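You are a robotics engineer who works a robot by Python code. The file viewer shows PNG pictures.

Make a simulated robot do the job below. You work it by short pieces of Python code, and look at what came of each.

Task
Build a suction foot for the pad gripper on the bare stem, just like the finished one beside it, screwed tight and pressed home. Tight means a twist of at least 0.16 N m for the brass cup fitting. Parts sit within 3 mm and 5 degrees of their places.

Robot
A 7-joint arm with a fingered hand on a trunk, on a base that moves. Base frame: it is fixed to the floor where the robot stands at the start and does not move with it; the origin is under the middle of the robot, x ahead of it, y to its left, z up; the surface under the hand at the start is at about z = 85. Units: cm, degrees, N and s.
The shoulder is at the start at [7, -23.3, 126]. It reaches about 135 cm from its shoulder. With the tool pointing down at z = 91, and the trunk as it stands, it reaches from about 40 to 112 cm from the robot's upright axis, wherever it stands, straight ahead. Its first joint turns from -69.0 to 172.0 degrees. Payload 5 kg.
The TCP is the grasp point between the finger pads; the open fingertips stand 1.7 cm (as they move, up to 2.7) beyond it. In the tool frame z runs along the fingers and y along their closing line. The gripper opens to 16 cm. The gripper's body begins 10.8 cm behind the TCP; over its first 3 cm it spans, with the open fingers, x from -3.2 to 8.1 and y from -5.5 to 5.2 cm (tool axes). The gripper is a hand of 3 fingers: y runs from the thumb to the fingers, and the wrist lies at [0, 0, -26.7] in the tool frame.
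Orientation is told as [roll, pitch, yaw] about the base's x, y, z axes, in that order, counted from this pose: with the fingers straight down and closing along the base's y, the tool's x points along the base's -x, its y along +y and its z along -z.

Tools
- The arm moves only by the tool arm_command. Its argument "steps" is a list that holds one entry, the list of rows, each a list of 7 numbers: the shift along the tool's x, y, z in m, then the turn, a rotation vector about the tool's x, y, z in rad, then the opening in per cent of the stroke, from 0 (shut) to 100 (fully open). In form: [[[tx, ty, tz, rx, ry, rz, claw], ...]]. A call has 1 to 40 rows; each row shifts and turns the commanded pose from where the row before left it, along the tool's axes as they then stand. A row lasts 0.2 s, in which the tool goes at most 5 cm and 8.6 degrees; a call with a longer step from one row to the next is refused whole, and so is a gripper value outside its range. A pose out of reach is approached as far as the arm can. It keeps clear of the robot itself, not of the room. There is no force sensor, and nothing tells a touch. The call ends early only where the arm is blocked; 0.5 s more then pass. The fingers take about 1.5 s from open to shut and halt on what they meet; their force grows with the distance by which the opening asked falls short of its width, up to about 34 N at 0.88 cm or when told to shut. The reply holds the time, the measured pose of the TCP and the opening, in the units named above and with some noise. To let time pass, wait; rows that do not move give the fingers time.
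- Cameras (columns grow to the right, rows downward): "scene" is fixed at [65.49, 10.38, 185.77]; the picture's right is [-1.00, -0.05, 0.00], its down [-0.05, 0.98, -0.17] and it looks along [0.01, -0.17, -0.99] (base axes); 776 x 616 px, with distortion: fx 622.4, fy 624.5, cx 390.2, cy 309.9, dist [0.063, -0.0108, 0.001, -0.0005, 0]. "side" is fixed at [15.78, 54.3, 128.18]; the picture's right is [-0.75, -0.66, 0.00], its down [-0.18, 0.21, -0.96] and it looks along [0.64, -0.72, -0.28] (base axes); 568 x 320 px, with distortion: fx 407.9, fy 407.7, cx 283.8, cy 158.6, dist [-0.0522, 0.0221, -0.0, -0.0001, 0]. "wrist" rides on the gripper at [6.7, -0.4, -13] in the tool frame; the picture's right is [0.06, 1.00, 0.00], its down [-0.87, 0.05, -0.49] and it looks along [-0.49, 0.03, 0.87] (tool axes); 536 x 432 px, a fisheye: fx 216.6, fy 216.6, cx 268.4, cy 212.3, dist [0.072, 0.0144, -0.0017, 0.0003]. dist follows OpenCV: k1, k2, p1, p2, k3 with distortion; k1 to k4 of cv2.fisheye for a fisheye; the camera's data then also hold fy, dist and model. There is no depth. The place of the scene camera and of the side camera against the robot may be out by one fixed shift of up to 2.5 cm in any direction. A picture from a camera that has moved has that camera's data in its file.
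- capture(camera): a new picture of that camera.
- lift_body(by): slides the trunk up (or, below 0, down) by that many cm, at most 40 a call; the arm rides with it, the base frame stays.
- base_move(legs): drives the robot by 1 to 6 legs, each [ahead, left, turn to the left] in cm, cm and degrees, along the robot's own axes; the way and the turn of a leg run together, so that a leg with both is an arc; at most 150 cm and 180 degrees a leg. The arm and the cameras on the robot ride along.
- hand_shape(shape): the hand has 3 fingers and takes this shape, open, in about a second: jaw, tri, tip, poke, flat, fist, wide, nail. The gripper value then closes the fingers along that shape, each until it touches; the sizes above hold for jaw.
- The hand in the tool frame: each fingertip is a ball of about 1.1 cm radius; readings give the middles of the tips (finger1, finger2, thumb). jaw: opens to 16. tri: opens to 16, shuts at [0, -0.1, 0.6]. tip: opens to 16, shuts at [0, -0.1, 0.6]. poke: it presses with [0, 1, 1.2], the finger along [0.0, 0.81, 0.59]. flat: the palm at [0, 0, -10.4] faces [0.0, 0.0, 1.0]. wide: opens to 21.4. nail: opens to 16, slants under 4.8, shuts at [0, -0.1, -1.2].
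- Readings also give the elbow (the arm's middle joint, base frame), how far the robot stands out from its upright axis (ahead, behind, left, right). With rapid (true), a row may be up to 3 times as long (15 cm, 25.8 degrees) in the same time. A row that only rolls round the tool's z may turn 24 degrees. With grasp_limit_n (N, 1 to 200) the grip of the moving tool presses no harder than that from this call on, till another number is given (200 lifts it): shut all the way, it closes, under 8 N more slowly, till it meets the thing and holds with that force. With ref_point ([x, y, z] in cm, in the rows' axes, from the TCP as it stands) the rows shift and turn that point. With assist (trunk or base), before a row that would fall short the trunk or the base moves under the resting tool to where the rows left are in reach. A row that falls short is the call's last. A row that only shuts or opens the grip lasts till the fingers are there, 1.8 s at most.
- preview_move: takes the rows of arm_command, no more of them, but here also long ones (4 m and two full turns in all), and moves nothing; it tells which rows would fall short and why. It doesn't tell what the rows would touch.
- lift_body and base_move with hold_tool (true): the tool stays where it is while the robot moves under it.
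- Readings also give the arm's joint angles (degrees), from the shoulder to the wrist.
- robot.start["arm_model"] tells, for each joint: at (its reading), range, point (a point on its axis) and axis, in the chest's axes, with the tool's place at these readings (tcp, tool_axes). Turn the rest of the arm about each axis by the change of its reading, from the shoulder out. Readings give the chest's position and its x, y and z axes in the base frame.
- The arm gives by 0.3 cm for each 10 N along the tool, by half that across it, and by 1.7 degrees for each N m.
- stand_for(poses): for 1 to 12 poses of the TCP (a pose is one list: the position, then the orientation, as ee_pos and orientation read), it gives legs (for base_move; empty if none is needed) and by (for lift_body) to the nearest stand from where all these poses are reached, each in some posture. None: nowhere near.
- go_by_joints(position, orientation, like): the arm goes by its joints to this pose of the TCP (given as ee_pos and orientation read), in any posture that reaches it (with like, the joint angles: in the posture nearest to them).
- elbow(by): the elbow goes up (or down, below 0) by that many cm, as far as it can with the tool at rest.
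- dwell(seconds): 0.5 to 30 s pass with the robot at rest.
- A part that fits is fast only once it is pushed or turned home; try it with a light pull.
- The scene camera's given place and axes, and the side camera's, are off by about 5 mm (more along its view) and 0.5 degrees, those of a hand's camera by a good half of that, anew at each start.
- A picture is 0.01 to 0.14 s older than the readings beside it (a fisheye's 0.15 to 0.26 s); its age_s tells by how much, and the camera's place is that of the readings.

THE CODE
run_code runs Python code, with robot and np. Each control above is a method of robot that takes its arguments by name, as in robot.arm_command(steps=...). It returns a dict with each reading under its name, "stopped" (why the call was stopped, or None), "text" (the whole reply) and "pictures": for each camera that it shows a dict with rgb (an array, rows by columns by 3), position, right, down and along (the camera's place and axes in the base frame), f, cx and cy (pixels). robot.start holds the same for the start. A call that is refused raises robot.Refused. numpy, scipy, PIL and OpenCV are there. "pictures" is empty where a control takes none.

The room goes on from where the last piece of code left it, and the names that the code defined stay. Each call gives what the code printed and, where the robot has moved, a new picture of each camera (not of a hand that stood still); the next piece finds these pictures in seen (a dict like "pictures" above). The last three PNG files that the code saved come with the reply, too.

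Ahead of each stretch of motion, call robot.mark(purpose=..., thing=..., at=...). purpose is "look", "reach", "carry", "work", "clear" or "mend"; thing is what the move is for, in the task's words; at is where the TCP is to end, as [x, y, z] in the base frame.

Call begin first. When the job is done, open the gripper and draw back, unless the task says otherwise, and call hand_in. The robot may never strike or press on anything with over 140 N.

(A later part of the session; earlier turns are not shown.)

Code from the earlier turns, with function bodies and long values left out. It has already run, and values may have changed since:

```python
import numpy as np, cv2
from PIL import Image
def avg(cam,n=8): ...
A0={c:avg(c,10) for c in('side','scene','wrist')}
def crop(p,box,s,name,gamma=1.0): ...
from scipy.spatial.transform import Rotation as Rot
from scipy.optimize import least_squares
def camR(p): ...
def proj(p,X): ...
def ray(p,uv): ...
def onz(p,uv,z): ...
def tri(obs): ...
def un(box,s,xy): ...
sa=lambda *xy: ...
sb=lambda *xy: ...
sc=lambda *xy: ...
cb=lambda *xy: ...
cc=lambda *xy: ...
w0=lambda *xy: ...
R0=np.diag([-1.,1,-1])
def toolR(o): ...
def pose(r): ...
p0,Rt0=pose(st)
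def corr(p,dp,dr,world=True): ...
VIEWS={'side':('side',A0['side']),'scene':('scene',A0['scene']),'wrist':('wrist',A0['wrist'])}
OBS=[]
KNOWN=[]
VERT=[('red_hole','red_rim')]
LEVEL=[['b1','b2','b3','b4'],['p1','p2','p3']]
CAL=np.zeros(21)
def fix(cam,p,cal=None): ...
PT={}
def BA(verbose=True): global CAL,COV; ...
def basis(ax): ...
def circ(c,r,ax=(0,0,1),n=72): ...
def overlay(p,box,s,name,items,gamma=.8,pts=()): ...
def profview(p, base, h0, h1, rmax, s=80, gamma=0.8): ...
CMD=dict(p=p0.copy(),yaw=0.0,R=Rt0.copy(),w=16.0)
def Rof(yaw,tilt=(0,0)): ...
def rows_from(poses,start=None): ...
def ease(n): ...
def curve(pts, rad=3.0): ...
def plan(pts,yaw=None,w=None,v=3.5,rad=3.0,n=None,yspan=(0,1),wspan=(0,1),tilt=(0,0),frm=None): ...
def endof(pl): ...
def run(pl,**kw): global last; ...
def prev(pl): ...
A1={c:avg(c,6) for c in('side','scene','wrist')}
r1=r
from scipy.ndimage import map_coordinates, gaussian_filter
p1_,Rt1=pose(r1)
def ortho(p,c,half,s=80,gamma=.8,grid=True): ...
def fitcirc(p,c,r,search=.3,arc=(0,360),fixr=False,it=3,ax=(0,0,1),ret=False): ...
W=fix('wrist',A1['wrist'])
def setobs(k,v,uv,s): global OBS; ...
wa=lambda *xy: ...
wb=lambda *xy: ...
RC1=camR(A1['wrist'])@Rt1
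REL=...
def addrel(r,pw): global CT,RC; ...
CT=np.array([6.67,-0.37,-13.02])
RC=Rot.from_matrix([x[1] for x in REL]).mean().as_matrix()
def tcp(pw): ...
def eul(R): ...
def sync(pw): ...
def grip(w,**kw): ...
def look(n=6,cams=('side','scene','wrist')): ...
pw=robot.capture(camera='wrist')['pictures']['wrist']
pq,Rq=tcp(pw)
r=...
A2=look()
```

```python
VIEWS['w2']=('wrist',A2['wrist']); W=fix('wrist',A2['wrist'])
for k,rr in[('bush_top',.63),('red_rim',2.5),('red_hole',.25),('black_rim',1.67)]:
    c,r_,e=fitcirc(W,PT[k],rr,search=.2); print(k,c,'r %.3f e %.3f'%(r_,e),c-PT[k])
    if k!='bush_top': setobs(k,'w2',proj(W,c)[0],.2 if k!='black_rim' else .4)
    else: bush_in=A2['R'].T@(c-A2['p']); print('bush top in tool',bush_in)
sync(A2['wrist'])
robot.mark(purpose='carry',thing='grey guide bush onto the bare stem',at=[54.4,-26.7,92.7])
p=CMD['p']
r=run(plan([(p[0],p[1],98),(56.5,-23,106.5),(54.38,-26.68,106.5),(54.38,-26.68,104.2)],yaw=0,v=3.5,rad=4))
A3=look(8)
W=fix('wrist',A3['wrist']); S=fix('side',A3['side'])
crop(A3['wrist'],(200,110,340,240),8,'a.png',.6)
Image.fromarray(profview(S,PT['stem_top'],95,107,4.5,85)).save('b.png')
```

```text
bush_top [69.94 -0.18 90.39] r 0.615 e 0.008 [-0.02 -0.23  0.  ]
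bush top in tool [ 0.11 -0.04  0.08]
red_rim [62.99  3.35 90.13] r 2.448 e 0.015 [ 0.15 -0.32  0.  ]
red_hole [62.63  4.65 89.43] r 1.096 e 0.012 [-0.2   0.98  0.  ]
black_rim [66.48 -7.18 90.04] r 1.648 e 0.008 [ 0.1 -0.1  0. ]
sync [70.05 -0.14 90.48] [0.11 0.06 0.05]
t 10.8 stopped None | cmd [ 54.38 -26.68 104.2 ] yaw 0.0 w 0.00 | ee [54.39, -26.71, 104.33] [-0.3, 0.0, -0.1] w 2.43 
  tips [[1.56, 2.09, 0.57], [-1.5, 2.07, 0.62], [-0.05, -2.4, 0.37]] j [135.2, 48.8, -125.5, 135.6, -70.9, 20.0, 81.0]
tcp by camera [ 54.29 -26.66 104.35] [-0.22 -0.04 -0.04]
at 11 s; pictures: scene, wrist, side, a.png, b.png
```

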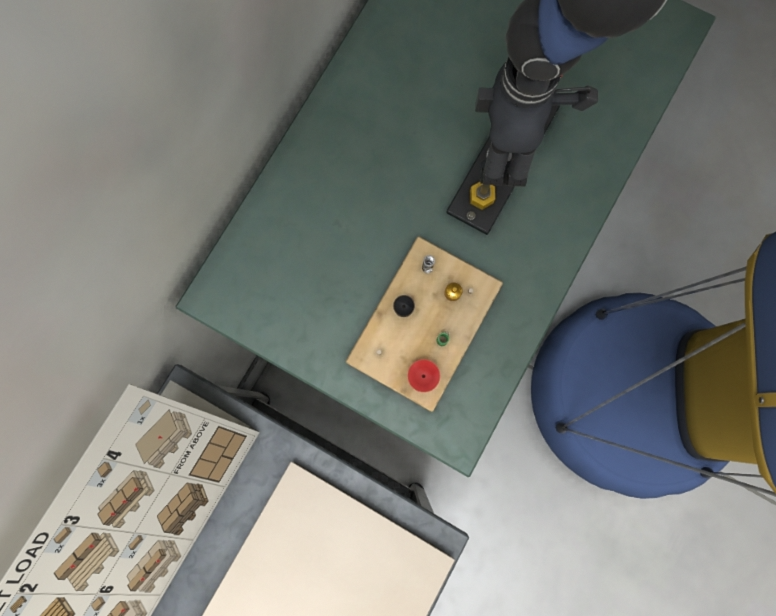

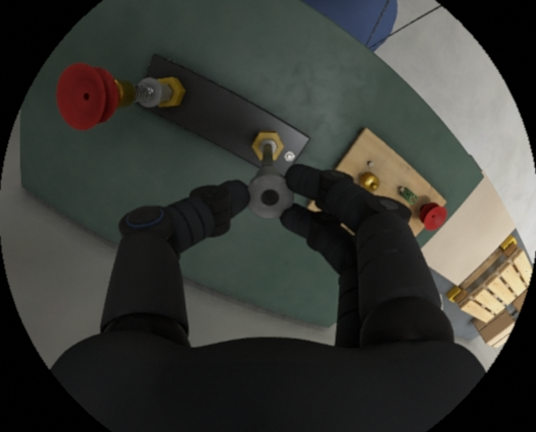

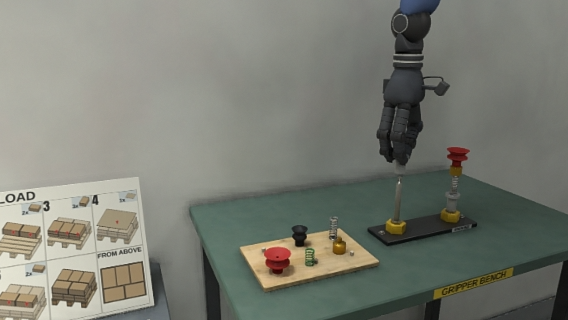

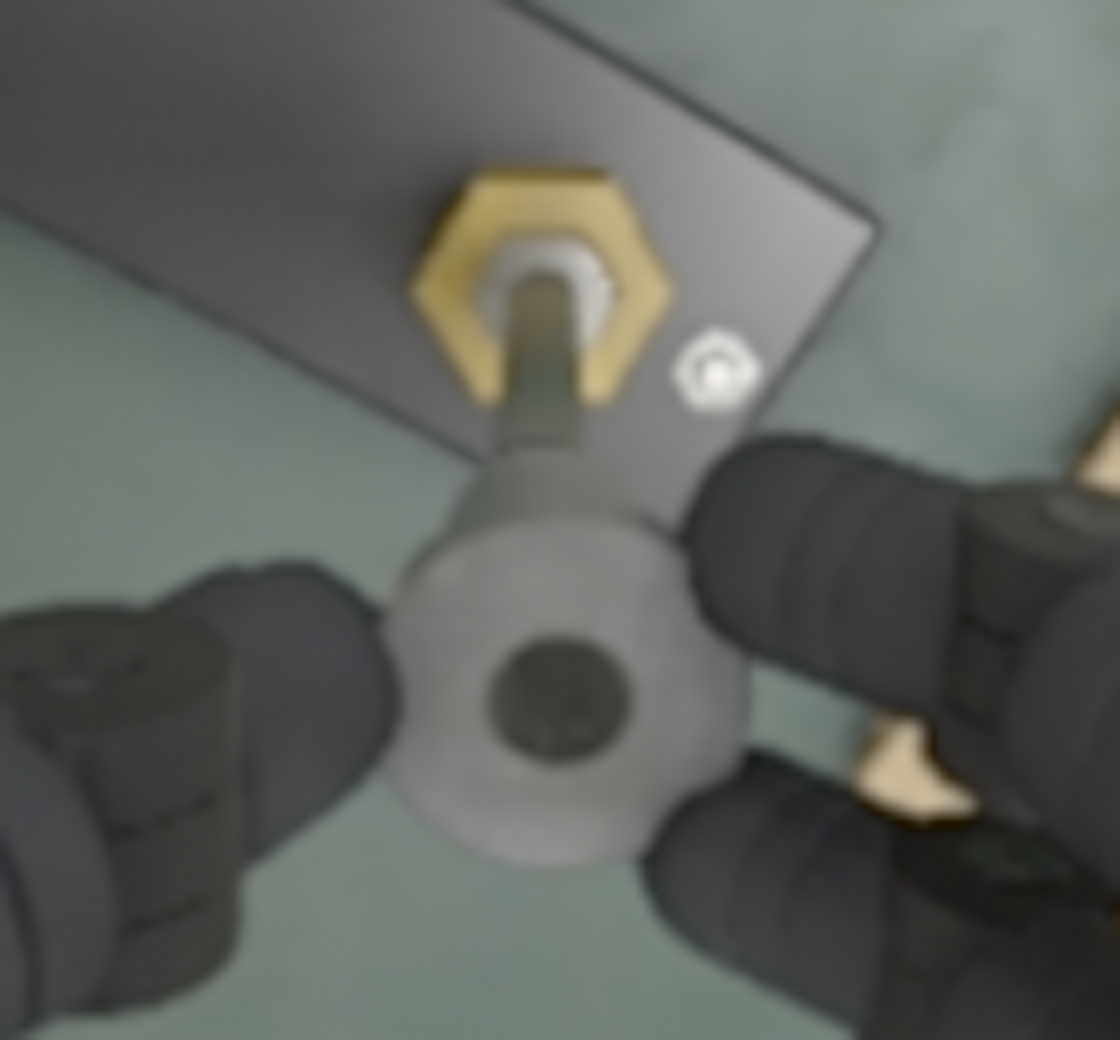

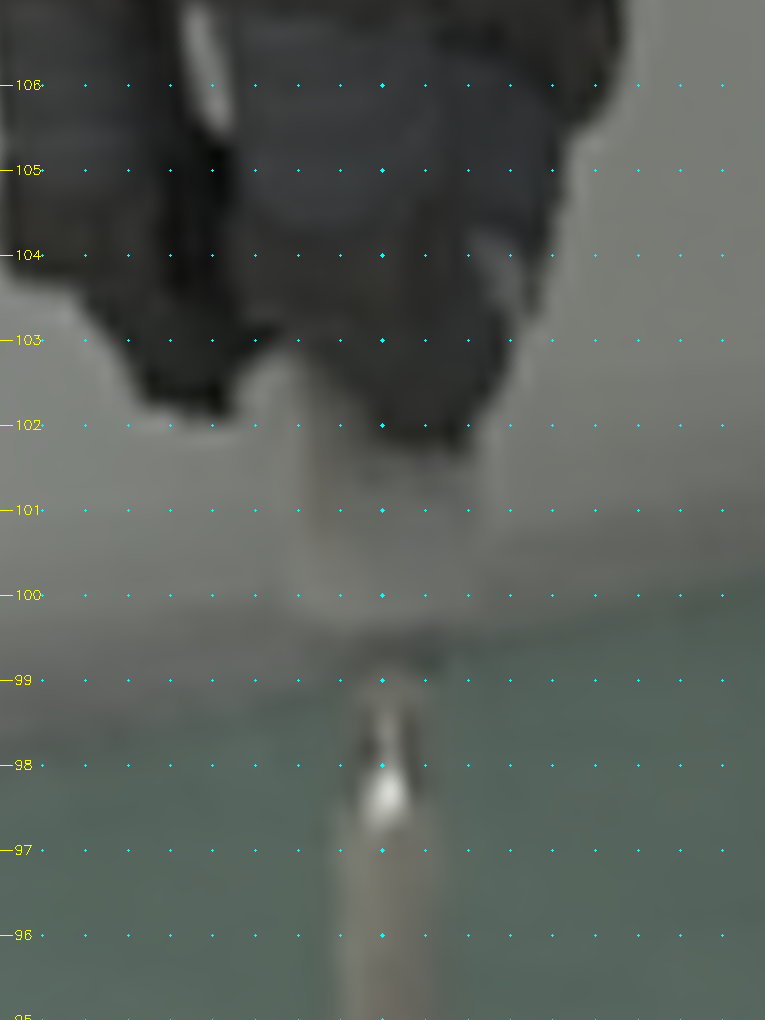

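```python
OBS[:]=[o for o in OBS if not(o[1]=='w2')]
W=fix('wrist',A2['wrist'])
def darkspot(p,uv,rad=5,ch=0):
    src=(p['f32'] if 'f32' in p else p['rgb'].astype(float))[...,ch]; uv=np.array(uv,float)
    for i in range(4):
        x0,y0=np.round(uv).astype(int); yy,xx=np.mgrid[y0-rad:y0+rad+1,x0-rad:x0+rad+1]; a=src[yy,xx]
        w=np.clip((np.median(a)+a.min())/2+ .2*(np.median(a)-a.min())-a,0,None); uv=np.array([(w*xx).sum(),(w*yy).sum()])/w.sum()
    return uv
setobs('red_hole','w2',darkspot(W,(331,94),7),.2)
c,r_,e=fitcirc(W,PT['red_rim']+[.15,-.3,0],2.47); setobs('red_rim','w2',proj(W,c)[0],.2); print(c,r_,e)
c,r_,e=fitcirc(W,PT['black_rim']+[.1,-.1,0],1.65); setobs('black_rim','w2',proj(W,c)[0],.4); print(c,r_,e)
print(onz(W,darkspot(W,(331,94),7),89.43))
crop(A2['wrist'],(45,0,275,130),6,'a.png',.7)
crop(A3['wrist'],(45,45,205,140),8,'b.png',.6)
crop(A3['wrist'],(290,115,460,240),8,'c.png',.6)
```

```text
[62.99  3.35 90.13] 2.4478852512903613 0.014605580810053143
[66.49 -7.18 90.04] 1.6437698659734383 0.0054593796569034625
[[63.    3.33 89.43]]
at 11 s; pictures: a.png, b.png, c.png
```

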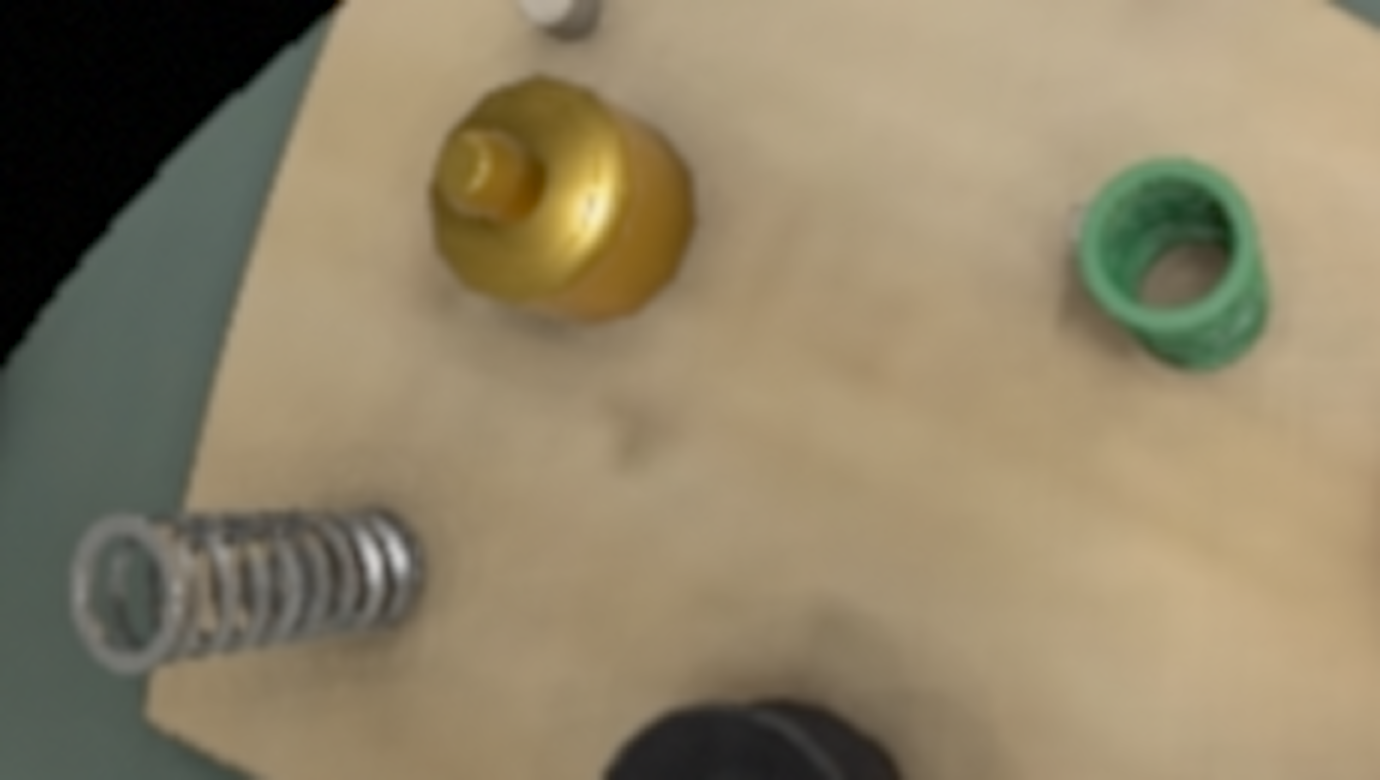

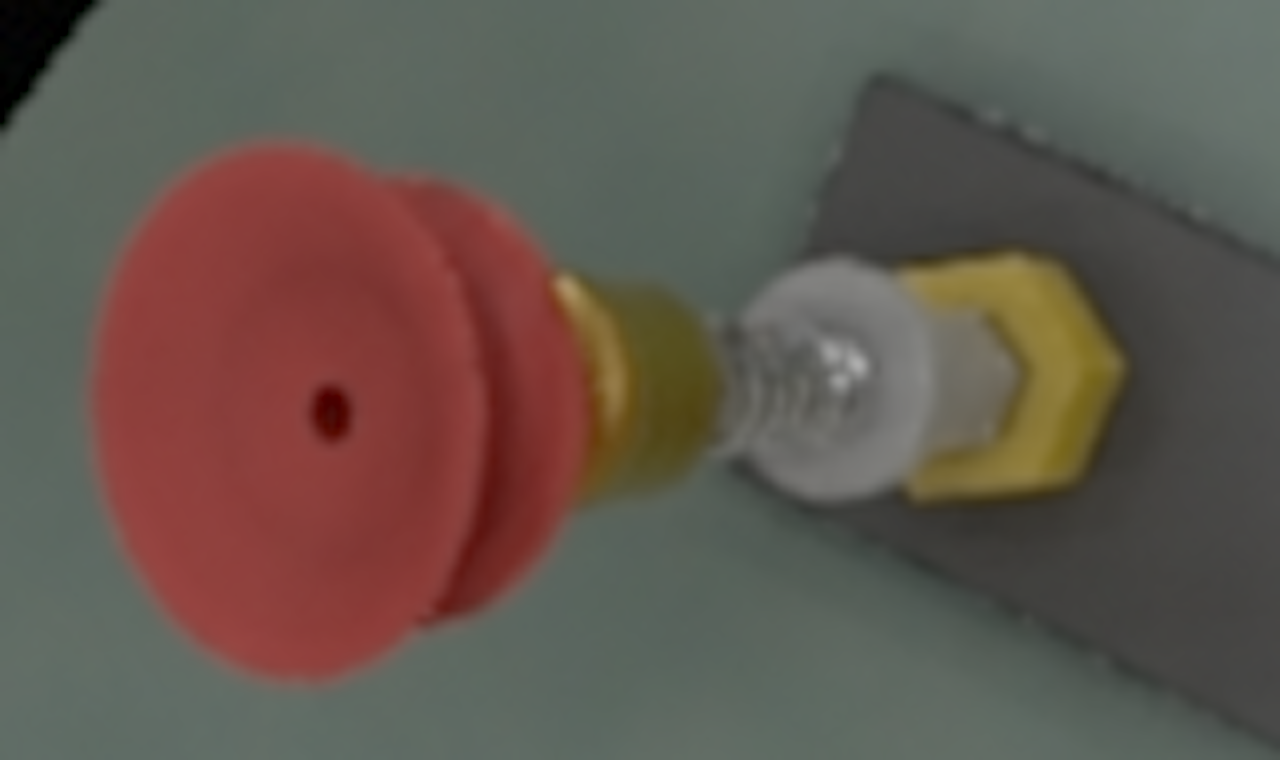

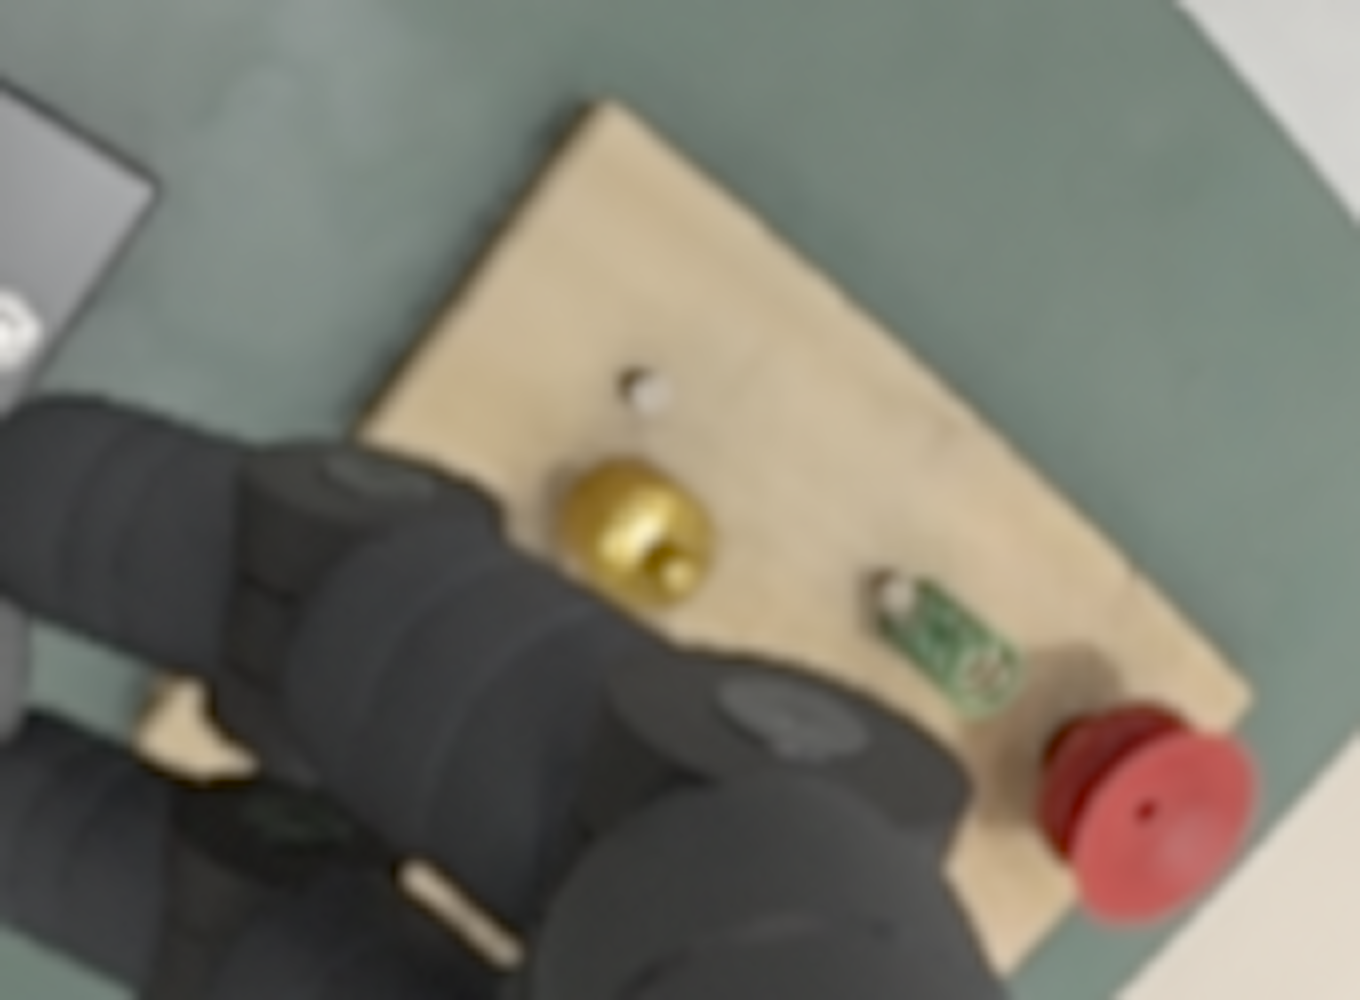

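```python
VIEWS['w3']=('wrist',A3['wrist'])
w2=lambda *xy: un((45,0),6,xy); w3a=lambda *xy: un((200,110),8,xy); w3b=lambda *xy: un((45,45),8,xy); w3c=lambda *xy: un((290,115),8,xy)
for k,uv,s in[('brass_top',w2(464,163),.4),('green_top',w2(1169,246),.3),('spring_top',w2(128,594),.3),('b1',w2(142,716),.7)]: setobs(k,'w2',uv,s)
for k,uv,s in[('model_hole',w3b(331,413),.2),('p3',w3b(878,72),.6),('p2',w3c(160,187),.6),('b2',w3c(605,93),.7),('b3',w3c(1257,695),.7),('peg_top',w3c(650,394),.3),('brass_top',w3c(678,573),.4),('green_top',w3c(986,680),.5),('red_hole',w3c(1146,809),.2),('screw',w3a(717,371),.4),('hex',w3a(543,292),.3)]: setobs(k,'w3',uv,s)
setobs('hex','scene',cc(264,815),.4); setobs('hex','wrist',w0(593,268),.4); setobs('hex','side',sc(211,828),.6)
setobs('model_hole','scene',darkspot(A0['scene'],cc(606,162),4),.2); setobs('model_hole','wrist',darkspot(A0['wrist'],w0(101,25),4),.3)
W=fix('wrist',A3['wrist']); c,r_,e=fitcirc(W,PT['model_rim'],2.5,arc=(150,390)); print(c,r_,e); setobs('model_rim','w3',proj(W,c)[0],.3)
C=fix('scene',A0['scene']); c,r_,e=fitcirc(C,PT['model_rim'],2.5,arc=(150,390)); print(c,r_,e); setobs('model_rim','scene',proj(C,c)[0],.3)
VERT[:]=[('red_hole','red_rim'),('model_hole','model_rim'),('hex','stem_top')]
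import inspect
def BA(verbose=True,wsig=(.08,.15)):
    global CAL,COV,WC
    names=sorted({o[0] for o in OBS}); idx={n:i for i,n in enumerate(names)}
    wv=[v for v in VIEWS if VIEWS[v][0]=='wrist']
    X0=[PT[n] if n in PT else tri([(fix(*VIEWS[o[1]]),o[2]) for o in OBS if o[0]==n])[0] for n in names]
    nw=len(wv); x0=np.r_[CAL,np.zeros(6*nw),np.ravel(X0)]
    sig=np.r_[[1.4]*3,[.4]*3,[.4]*3,[.4]*3,[.4]*3,[.25]*3,[.25]*3]
    def res(x,split=False):
        cal=x[:21]; w=x[21:21+6*nw].reshape(-1,6); X=x[21+6*nw:].reshape(-1,3)
        cams={v:fix(*VIEWS[v],cal) for v in VIEWS}
        for i,v in enumerate(wv): cams[v]=corr(cams[v],w[i,:3],w[i,3:])
        r=[cal/sig,(w/np.array([wsig[0]]*3+[wsig[1]]*3)).ravel()]; out=[]
        for v in VIEWS:
            oo=[o for o in OBS if o[1]==v]; kk=[o for o in KNOWN if o[1]==v]
            if not oo and not kk: continue
            Q=np.array([X[idx[o[0]]] for o in oo]+[o[0] for o in kk]); e=proj(cams[v],Q)-np.array([o[2] for o in oo+kk])
            r.append((e/np.array([o[3] for o in oo+kk])[:,None]).ravel()); out.append((v,[o[0] for o in oo]+['known']*len(kk),e))
        for a,b in VERT: r.append((X[idx[a]]-X[idx[b]])[:2]/.03)
        for L in LEVEL:
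            z=np.array([X[idx[n]][2] for n in L]); r.append((z-z.mean())/.03)
        return out if split else np.concatenate(r)
    s=least_squares(res,x0,loss='soft_l1',f_scale=2)
    CAL=s.x[:21]; COV=np.linalg.inv(s.jac.T@s.jac); sd=np.sqrt(np.diag(COV)); WC=dict(zip(wv,s.x[21:21+6*nw].reshape(-1,6)))
    for n in names: PT[n]=s.x[21+6*nw:].reshape(-1,3)[idx[n]]
    if verbose:
        print('cal',np.round(CAL,2).reshape(-1,3).tolist()); print('cost',s.cost,'per view',WC)
        for n in names: print(f'{n:12s}',PT[n],sd[21+6*nw:].reshape(-1,3)[idx[n]])
        for v,nn,e in res(s.x,True): print(v,'rms %.2f'%np.sqrt((e**2).mean()),[(n,np.round(x,1).tolist()) for n,x in zip(nn,e) if n=='known' or np.abs(x).max()>.7])
BA()
def view(v):
    q=fix(*VIEWS[v]); return corr(q,WC[v][:3],WC[v][3:]) if v in WC else q
print([ (x[0]) for x in REL])
```

```text
[ 47.13 -40.96 103.36] 2.4682799925269006 0.0048386527309569605
[ 47.15 -41.01 103.36] 2.5158112757209197 0.005654717220081595
cal [[1.79, -1.19, -0.09], [-0.01, -0.16, -0.32], [0.24, 0.08, -0.28], [0.14, 0.07, 0.31], [0.61, 0.21, 0.05], [-0.04, 0.28, -0.11], [0.21, -0.2, 0.0]]
cost 36.37653011165187 per view {'wrist': array([-0.03, -0.03, -0.03, -0.03,  0.02, -0.02]), 'w1': array([ 0.09, -0.08, -0.2 ,  0.02,  0.01,  0.18]), 'w2': array([-0.04,  0.1 ,  0.09, -0.04, -0.08, -0.12]), 'w3': array([ 0.  ,  0.02,  0.13,  0.13, -0.02, -0.02])}
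b1           [ 64.53 -19.44  86.1 ] [0.1  0.11 0.14]
b2           [ 50.41 -12.29  86.09] [0.1  0.11 0.14]
b3           [61.08  8.99 86.08] [0.11 0.12 0.14]
b4           [75.31  1.85 86.1 ] [0.11 0.11 0.14]
black_rim    [66.47 -7.16 89.91] [0.09 0.1  0.13]
brass_top    [ 58.54 -10.28  89.3 ] [0.09 0.1  0.13]
bush_top     [70.07  0.   90.24] [0.09 0.1  0.13]
green_top    [60.06 -2.38 89.25] [0.09 0.1  0.13]
hex          [ 54.36 -26.73  87.95] [0.1  0.11 0.16]
model_hole   [ 47.12 -41.1  102.58] [0.11 0.14 0.14]
model_rim    [ 47.12 -41.11 103.36] [0.11 0.14 0.13]
p1           [ 59.92 -24.11  85.84] [0.11 0.12 0.15]
p2           [ 53.1  -20.64  85.85] [0.1  0.11 0.15]
p3           [ 41.44 -43.54  85.86] [0.14 0.17 0.15]
peg_top      [ 55.74 -10.64  86.95] [0.09 0.1  0.13]
red_hole     [62.92  3.62 89.22] [0.09 0.1  0.13]
red_rim      [62.92  3.61 89.97] [0.09 0.1  0.13]
screw        [ 55.99 -23.42  86.31] [0.1  0.11 0.15]
spring_top   [ 62.86 -14.25  90.9 ] [0.09 0.1  0.12]
stem_top     [ 54.37 -26.73  98.89] [0.09 0.11 0.12]
side rms 0.25 [('known', [-0.2, 0.2]), ('known', [-0.3, -0.2]), ('known', [-0.2, -0.9])]
scene rms 0.12 [('known', [-0.1, 0.3]), ('known', [-0.1, -0.2])]
wrist rms 0.56 [('known', [-1.2, -2.2]), ('known', [-1.2, -1.8]), ('known', [-1.2, 0.0])]
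w1 rms 0.24 [('b1', [0.8, 0.0])]
w2 rms 0.15 []
w3 rms 0.34 [('b2', [1.0, 1.0])]
[array([  6.62,  -0.34, -12.95]), array([  6.69,  -0.36, -13.1 ]), array([  6.54,  -0.43, -13.01]), array([  6.54,  -0.44, -13.01]), array([  6.74,  -0.36, -13.04])]
at 11 s; pictures: none, as the robot has not moved
```

```python
W=view('w3'); S=view('side')
ST=PT['hex'][:2]*.5+PT['stem_top'][:2]*.5
zt=A3['p'][2]+WC['w3'][2]-0.1
for z in(zt,zt+.2,zt-.2):
    c,r_,e=fitcirc(W,[54.35,-26.6,z],.63,search=.2); c2,r2,e2=fitcirc(W,c,1.68,search=.12,arc=[(-40,15),(140,200),(75,100)]); print(c,'%.3f'%r_,c2,'%.3f'%r2)
c,r_,e=fitcirc(W,[54.35,-26.6,zt],.63,search=.2)
STEM=[(88.3,.6),(93,.6),(97.35,.6),(97.4,.5),(98.9,.5)]
BUSH=[(0,.63),(0,1.68),(-.7,1.68),(-.7,1.1),(-4.12,1.1)]
overlay(W,(235,125,305,225),11,'a.png',[((*ST,0),STEM),(c,BUSH)],.6)
a=profview(S,(*ST,0),88,104,2.5,70,1.0).astype(float)
Image.fromarray(np.clip((a-60)*2.4,0,255).astype(np.uint8)).save('b.png')
# difference to the start picture shows the bush against the wall
D=dict(S); D['f32']=np.clip(128+4*(A3['side']['f32']*np.median(A0['side']['f32'][100:160,300:360])/np.median(A3['side']['f32'][100:160,300:360])-A0['side']['f32']),0,255)
S3=fix('side',A3['side'])
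a=profview(S3,(*ST,0),88,104,2.5,70,1.0).astype(float)
Image.fromarray(np.hstack([np.clip((a-60)*2.4,0,255).astype(np.uint8),profview(D,(*ST,0),88,104,2.5,70,1.0)])).save('b.png')
print(ST)
```

```text
[ 54.27 -26.52 104.38] 0.618 [ 54.26 -26.5  104.38] 1.641
[ 54.17 -26.53 104.58] 0.609 [ 54.16 -26.51 104.58] 1.616
[ 54.37 -26.52 104.18] 0.627 [ 54.35 -26.49 104.18] 1.666
[ 54.37 -26.73]
at 11 s; pictures: a.png, b.png
```

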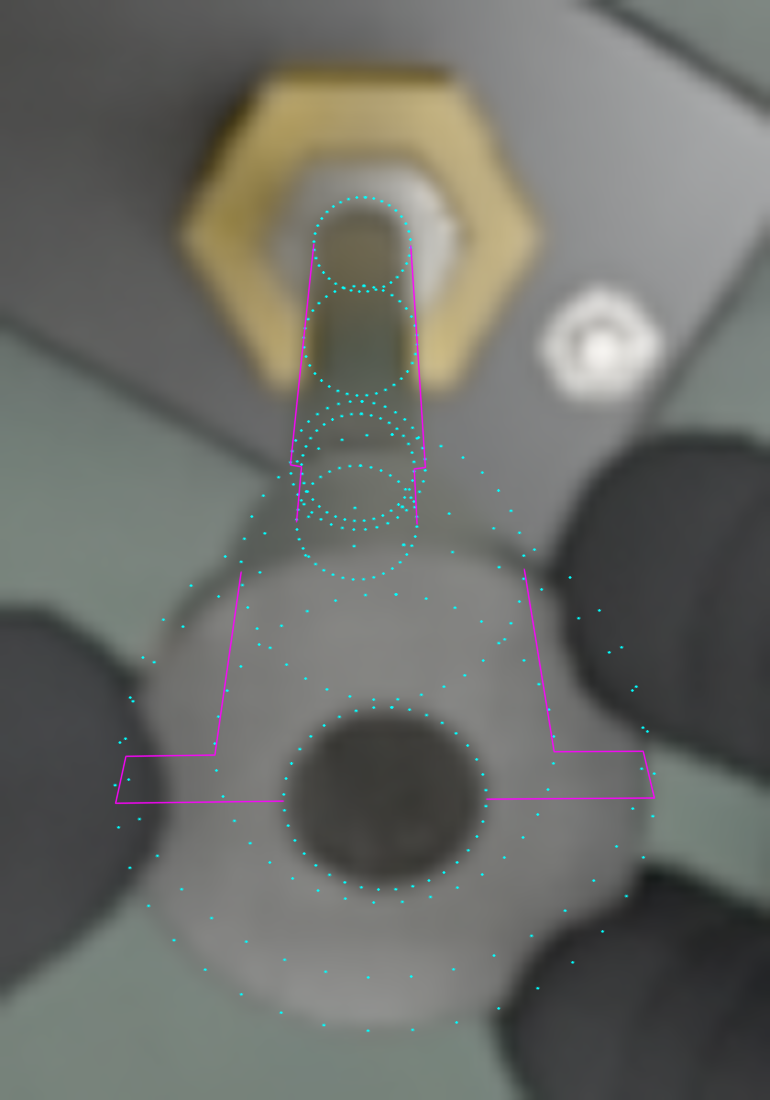

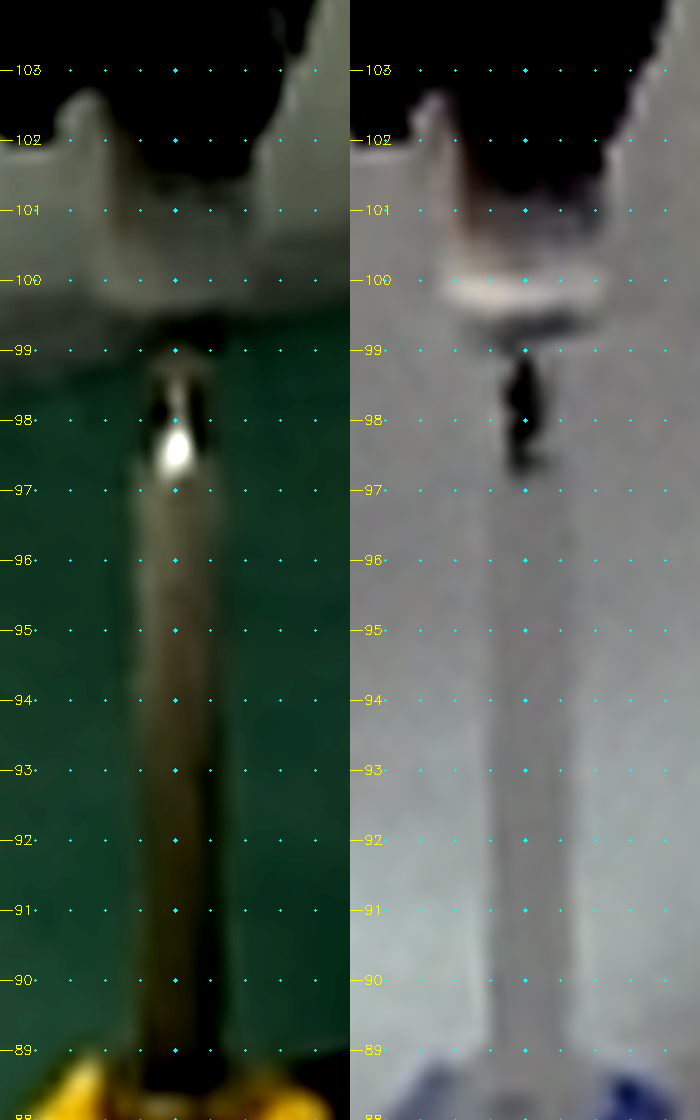

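```python
def rel(d,drot=(0,0,0),w=None,v=1.0,n=None,first=None,rad=.4):
    # shift by d (base axes) and lean by drot (deg); 'first' = a via shift by which the lean is complete
    f=CMD; pts=([f['p']+np.array(first,float)] if first is not None else [])+[f['p']+np.array(d,float)]
    c,L=curve([f['p']]+pts,rad)
    if n is None: n=max(2,int(np.ceil(1.55*L[-1]/v)))
    s=ease(n); l1=np.linalg.norm(first)/L[-1] if first is not None else 1.
    w=f['w'] if w is None else w
    return [(np.array([np.interp(x*L[-1],L,c[:,i]) for i in range(3)]),Rot.from_rotvec(np.radians(drot)*min(1,x/l1)).as_matrix()@f['R'],w,f['yaw']+drot[2]*min(1,x/l1)) for x in s]
r=run(rel((0,-.2,-3.6),(2.1,0,0),first=(0,-.2,-.6),v=.5))
A4=look(6)
W=fix('wrist',A4['wrist']); S=fix('side',A4['side'])
overlay(W,(225,125,315,225),11,'a.png',[],.6)
Image.fromarray(profview(S,(*ST,0),88,104,3.5,65,.8)).save('b.png')
print(darkspot(A3['wrist'],(270,197),12,1),darkspot(A4['wrist'],(270,197),12,1))
```

```text
t 13.5 stopped None | cmd [ 54.38 -26.88 100.6 ] yaw 0.0 w 0.00 | ee [54.46, -26.91, 100.66] [1.8, -0.2, 0.1] w 2.37 
  tips [[1.59, 2.0, 0.59], [-1.48, 1.84, 0.57], [-0.02, -2.39, 0.54]] j [131.4, 50.8, -126.2, 135.9, -68.9, 15.6, 80.0]
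tcp by camera [ 54.36 -26.72 100.74] [ 1.8  -0.29  0.03]
[269.62 197.12] [268.84 197.23]
at 14 s; pictures: scene, wrist, side, a.png, b.png
```

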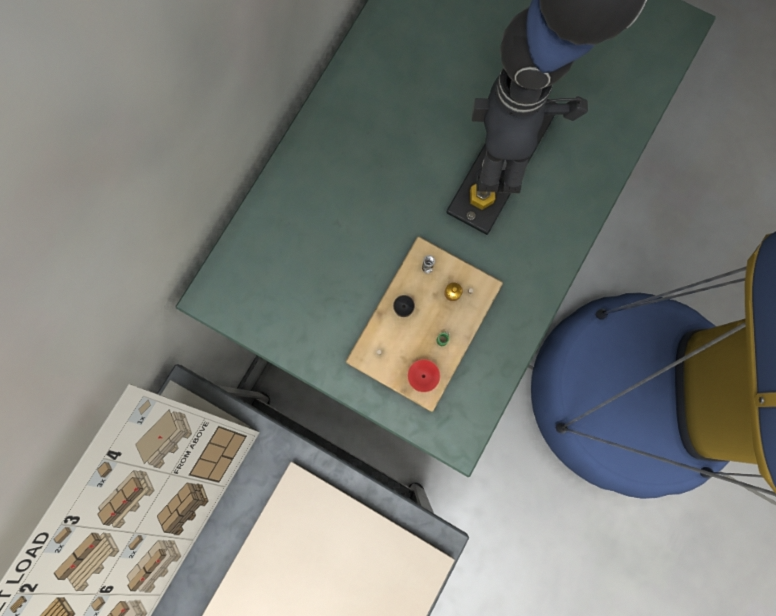

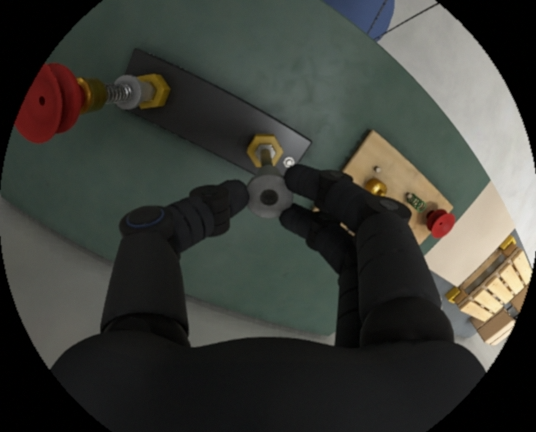

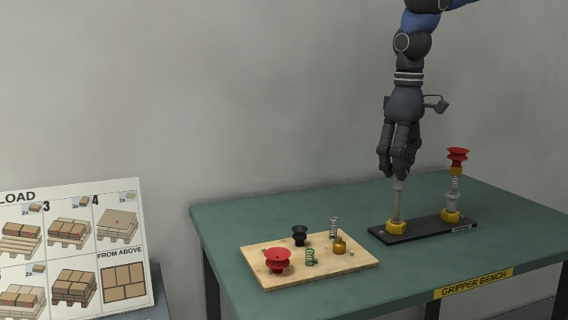

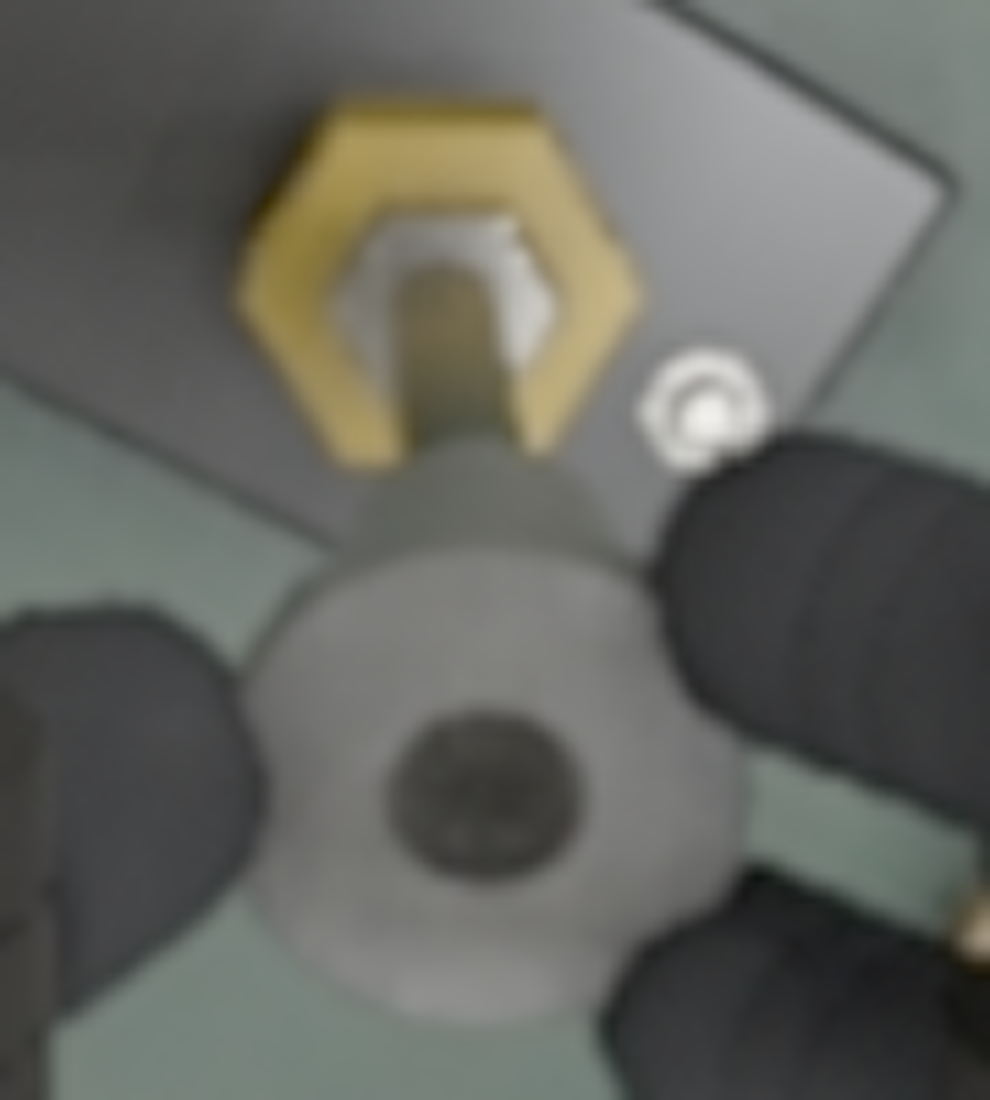

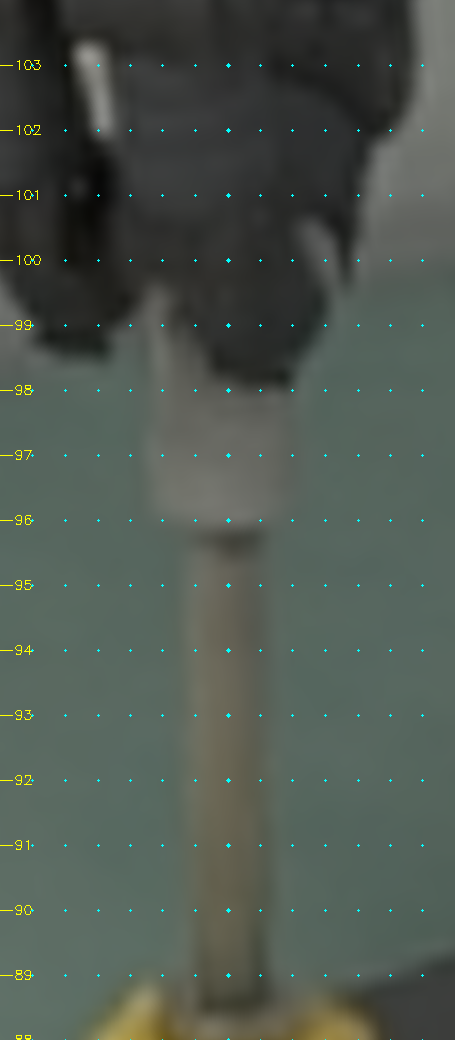

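```python
r=run(rel((-.06,0,-8.05),first=(-.06,0,-1.5),v=1.3))
A5=look(6)
W=fix('wrist',A5['wrist']); S=fix('side',A5['side'])
overlay(W,(215,135,325,265),8,'a.png',[],.6)
Image.fromarray(np.hstack([profview(S,(*ST,0),85,100,3.5,65,.8),profview(view('side'),PT['model_rim'],85,100,3.5,65,.8)])).save('b.png')
```

```text
t 15.9 stopped None | cmd [ 54.32 -26.88  92.55] yaw 0.0 w 0.00 | ee [54.28, -26.81, 93.0] [1.8, -0.3, 0.1] w 2.39 
  tips [[1.59, 2.0, 0.59], [-1.48, 1.84, 0.57], [0.0, -2.35, 0.44]] j [121.3, 51.3, -125.8, 135.5, -67.7, 6.0, 79.3]
tcp by camera [ 54.21 -26.87  92.99] [ 1.9  -0.32  0.1 ]
at 16 s; pictures: scene, wrist, side, a.png, b.png
```

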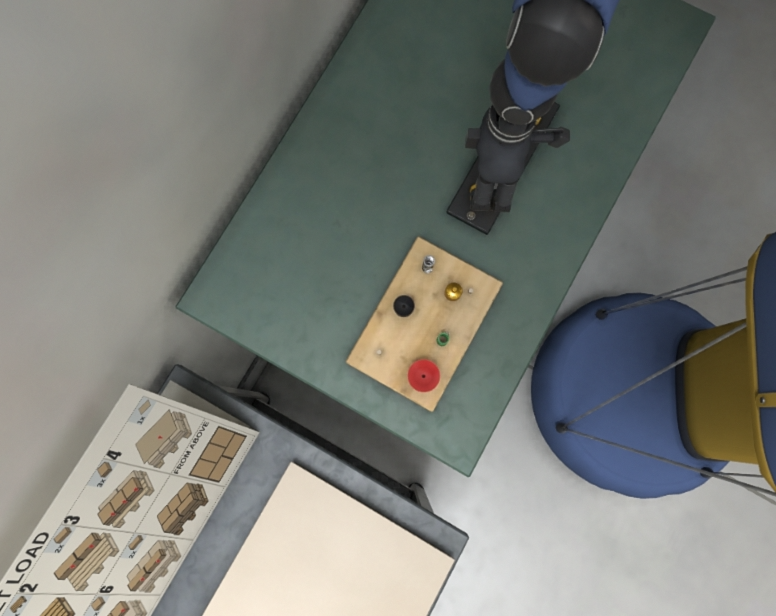

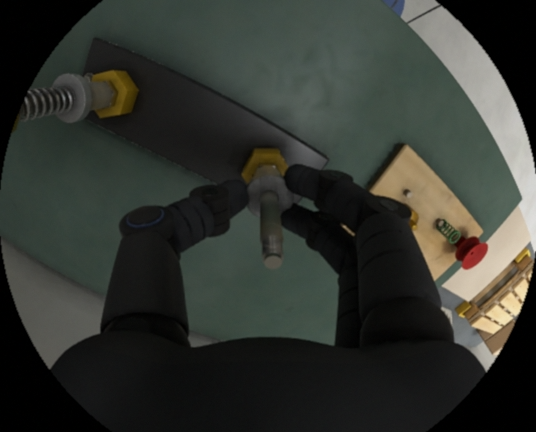

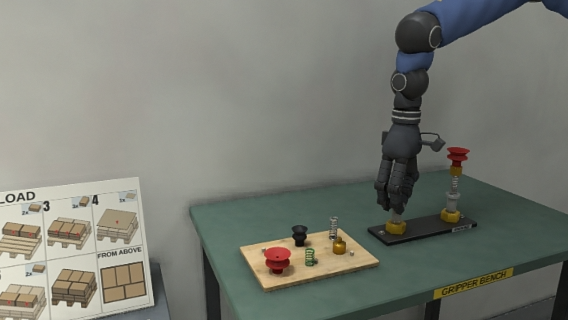

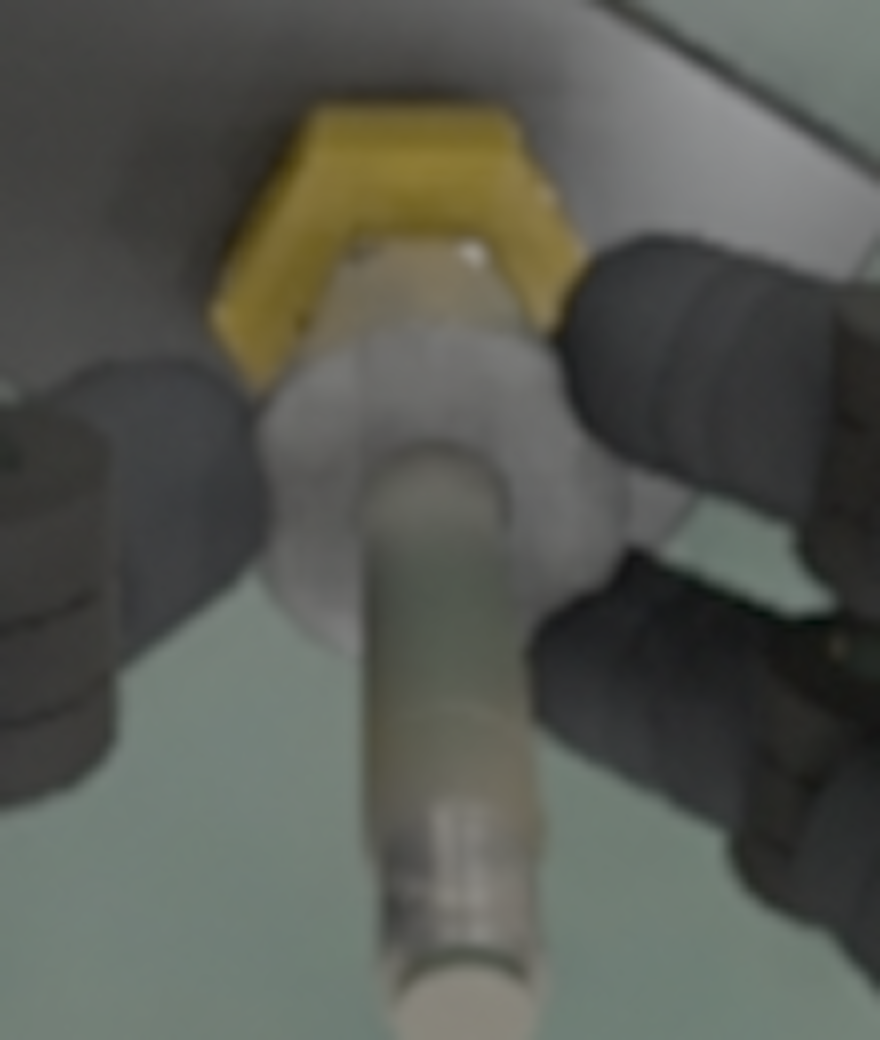

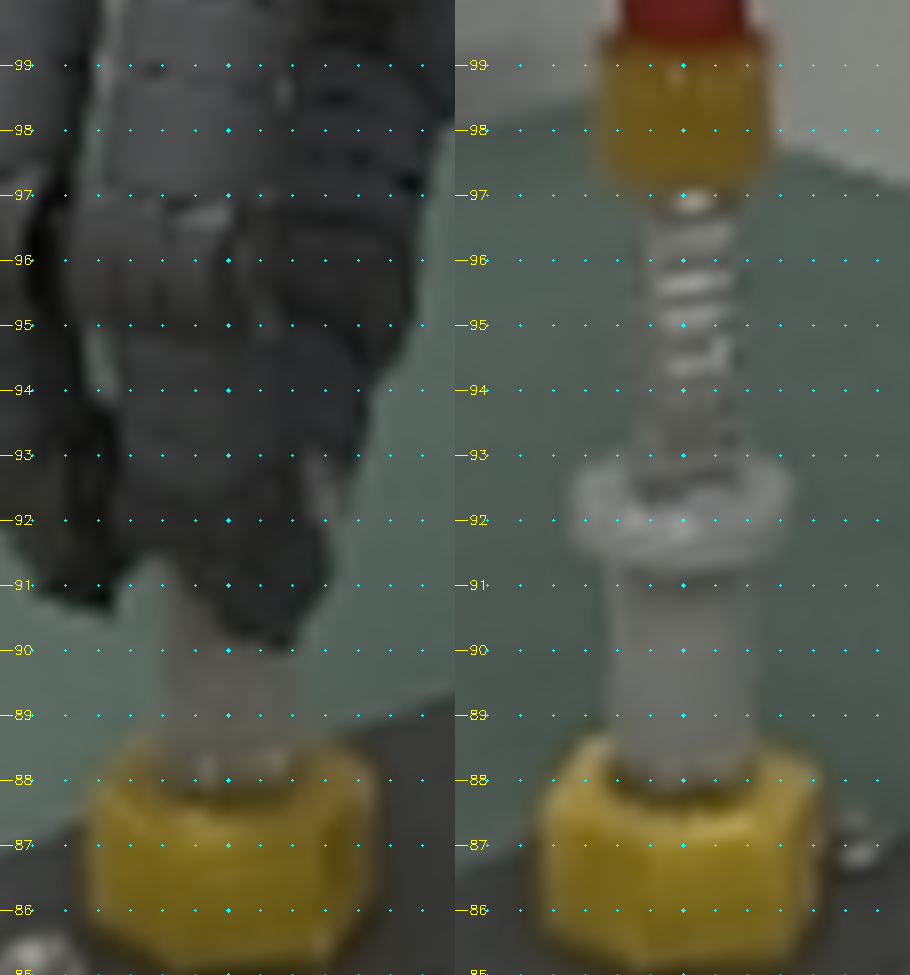

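```python
robot.mark(purpose='clear',thing='grey guide bush',at=[54.3,-26.9,101.5])
r=grip(4.0)
robot.mark(purpose='reach',thing='steel spring',at=[62.8,-14.55,89.8])
p=CMD['p']; sp=PT['spring_top']
r=run(plan([(p[0],p[1],104.5),(sp[0]-.09,sp[1]-.33,101.5),(sp[0]-.09,sp[1]-.33,93.6)],yaw=0,w=3.0,tilt=(2.5,0),v=3.5,rad=3,wspan=(.45,.8)))
A6=look(6)
W=fix('wrist',A6['wrist']); S=fix('side',A6['side'])
overlay(W,(100,0,400,240),4,'a.png',[],.6,pts=[PT[k] for k in PT])
Image.fromarray(np.hstack([profview(S,(*ST,0),85,100,3.5,65,.8),profview(S,PT['model_rim'],85,100,3.5,65,.8)])).save('b.png')
```

```text
t 17.4 stopped None | cmd [ 54.32 -26.88  92.55] yaw 0.0 w 4.00 | ee [54.42, -26.77, 92.7] [1.8, -0.2, 0.1] w 3.9 
  tips [[1.53, 3.16, 0.68], [-1.47, 3.05, 0.57], [0.02, -3.21, 0.48]] j [121.2, 51.3, -125.9, 135.5, -67.6, 5.8, 79.3]
t 20.9 stopped None | cmd [ 62.77 -14.58  93.6 ] yaw 0.0 w 3.00 | ee [62.83, -14.57, 93.63] [2.1, 0.0, 0.1] w 3.19 
  tips [[1.54, 2.63, 0.61], [-1.45, 2.6, 0.61], [0.01, -2.76, 0.53]] j [117.9, 35.3, -121.3, 123.9, -64.0, 10.9, 85.0]
tcp by camera [ 62.96 -14.49  93.72] [ 2.01 -0.07  0.1 ]
at 21 s; pictures: scene, wrist, side, a.png, b.png
```

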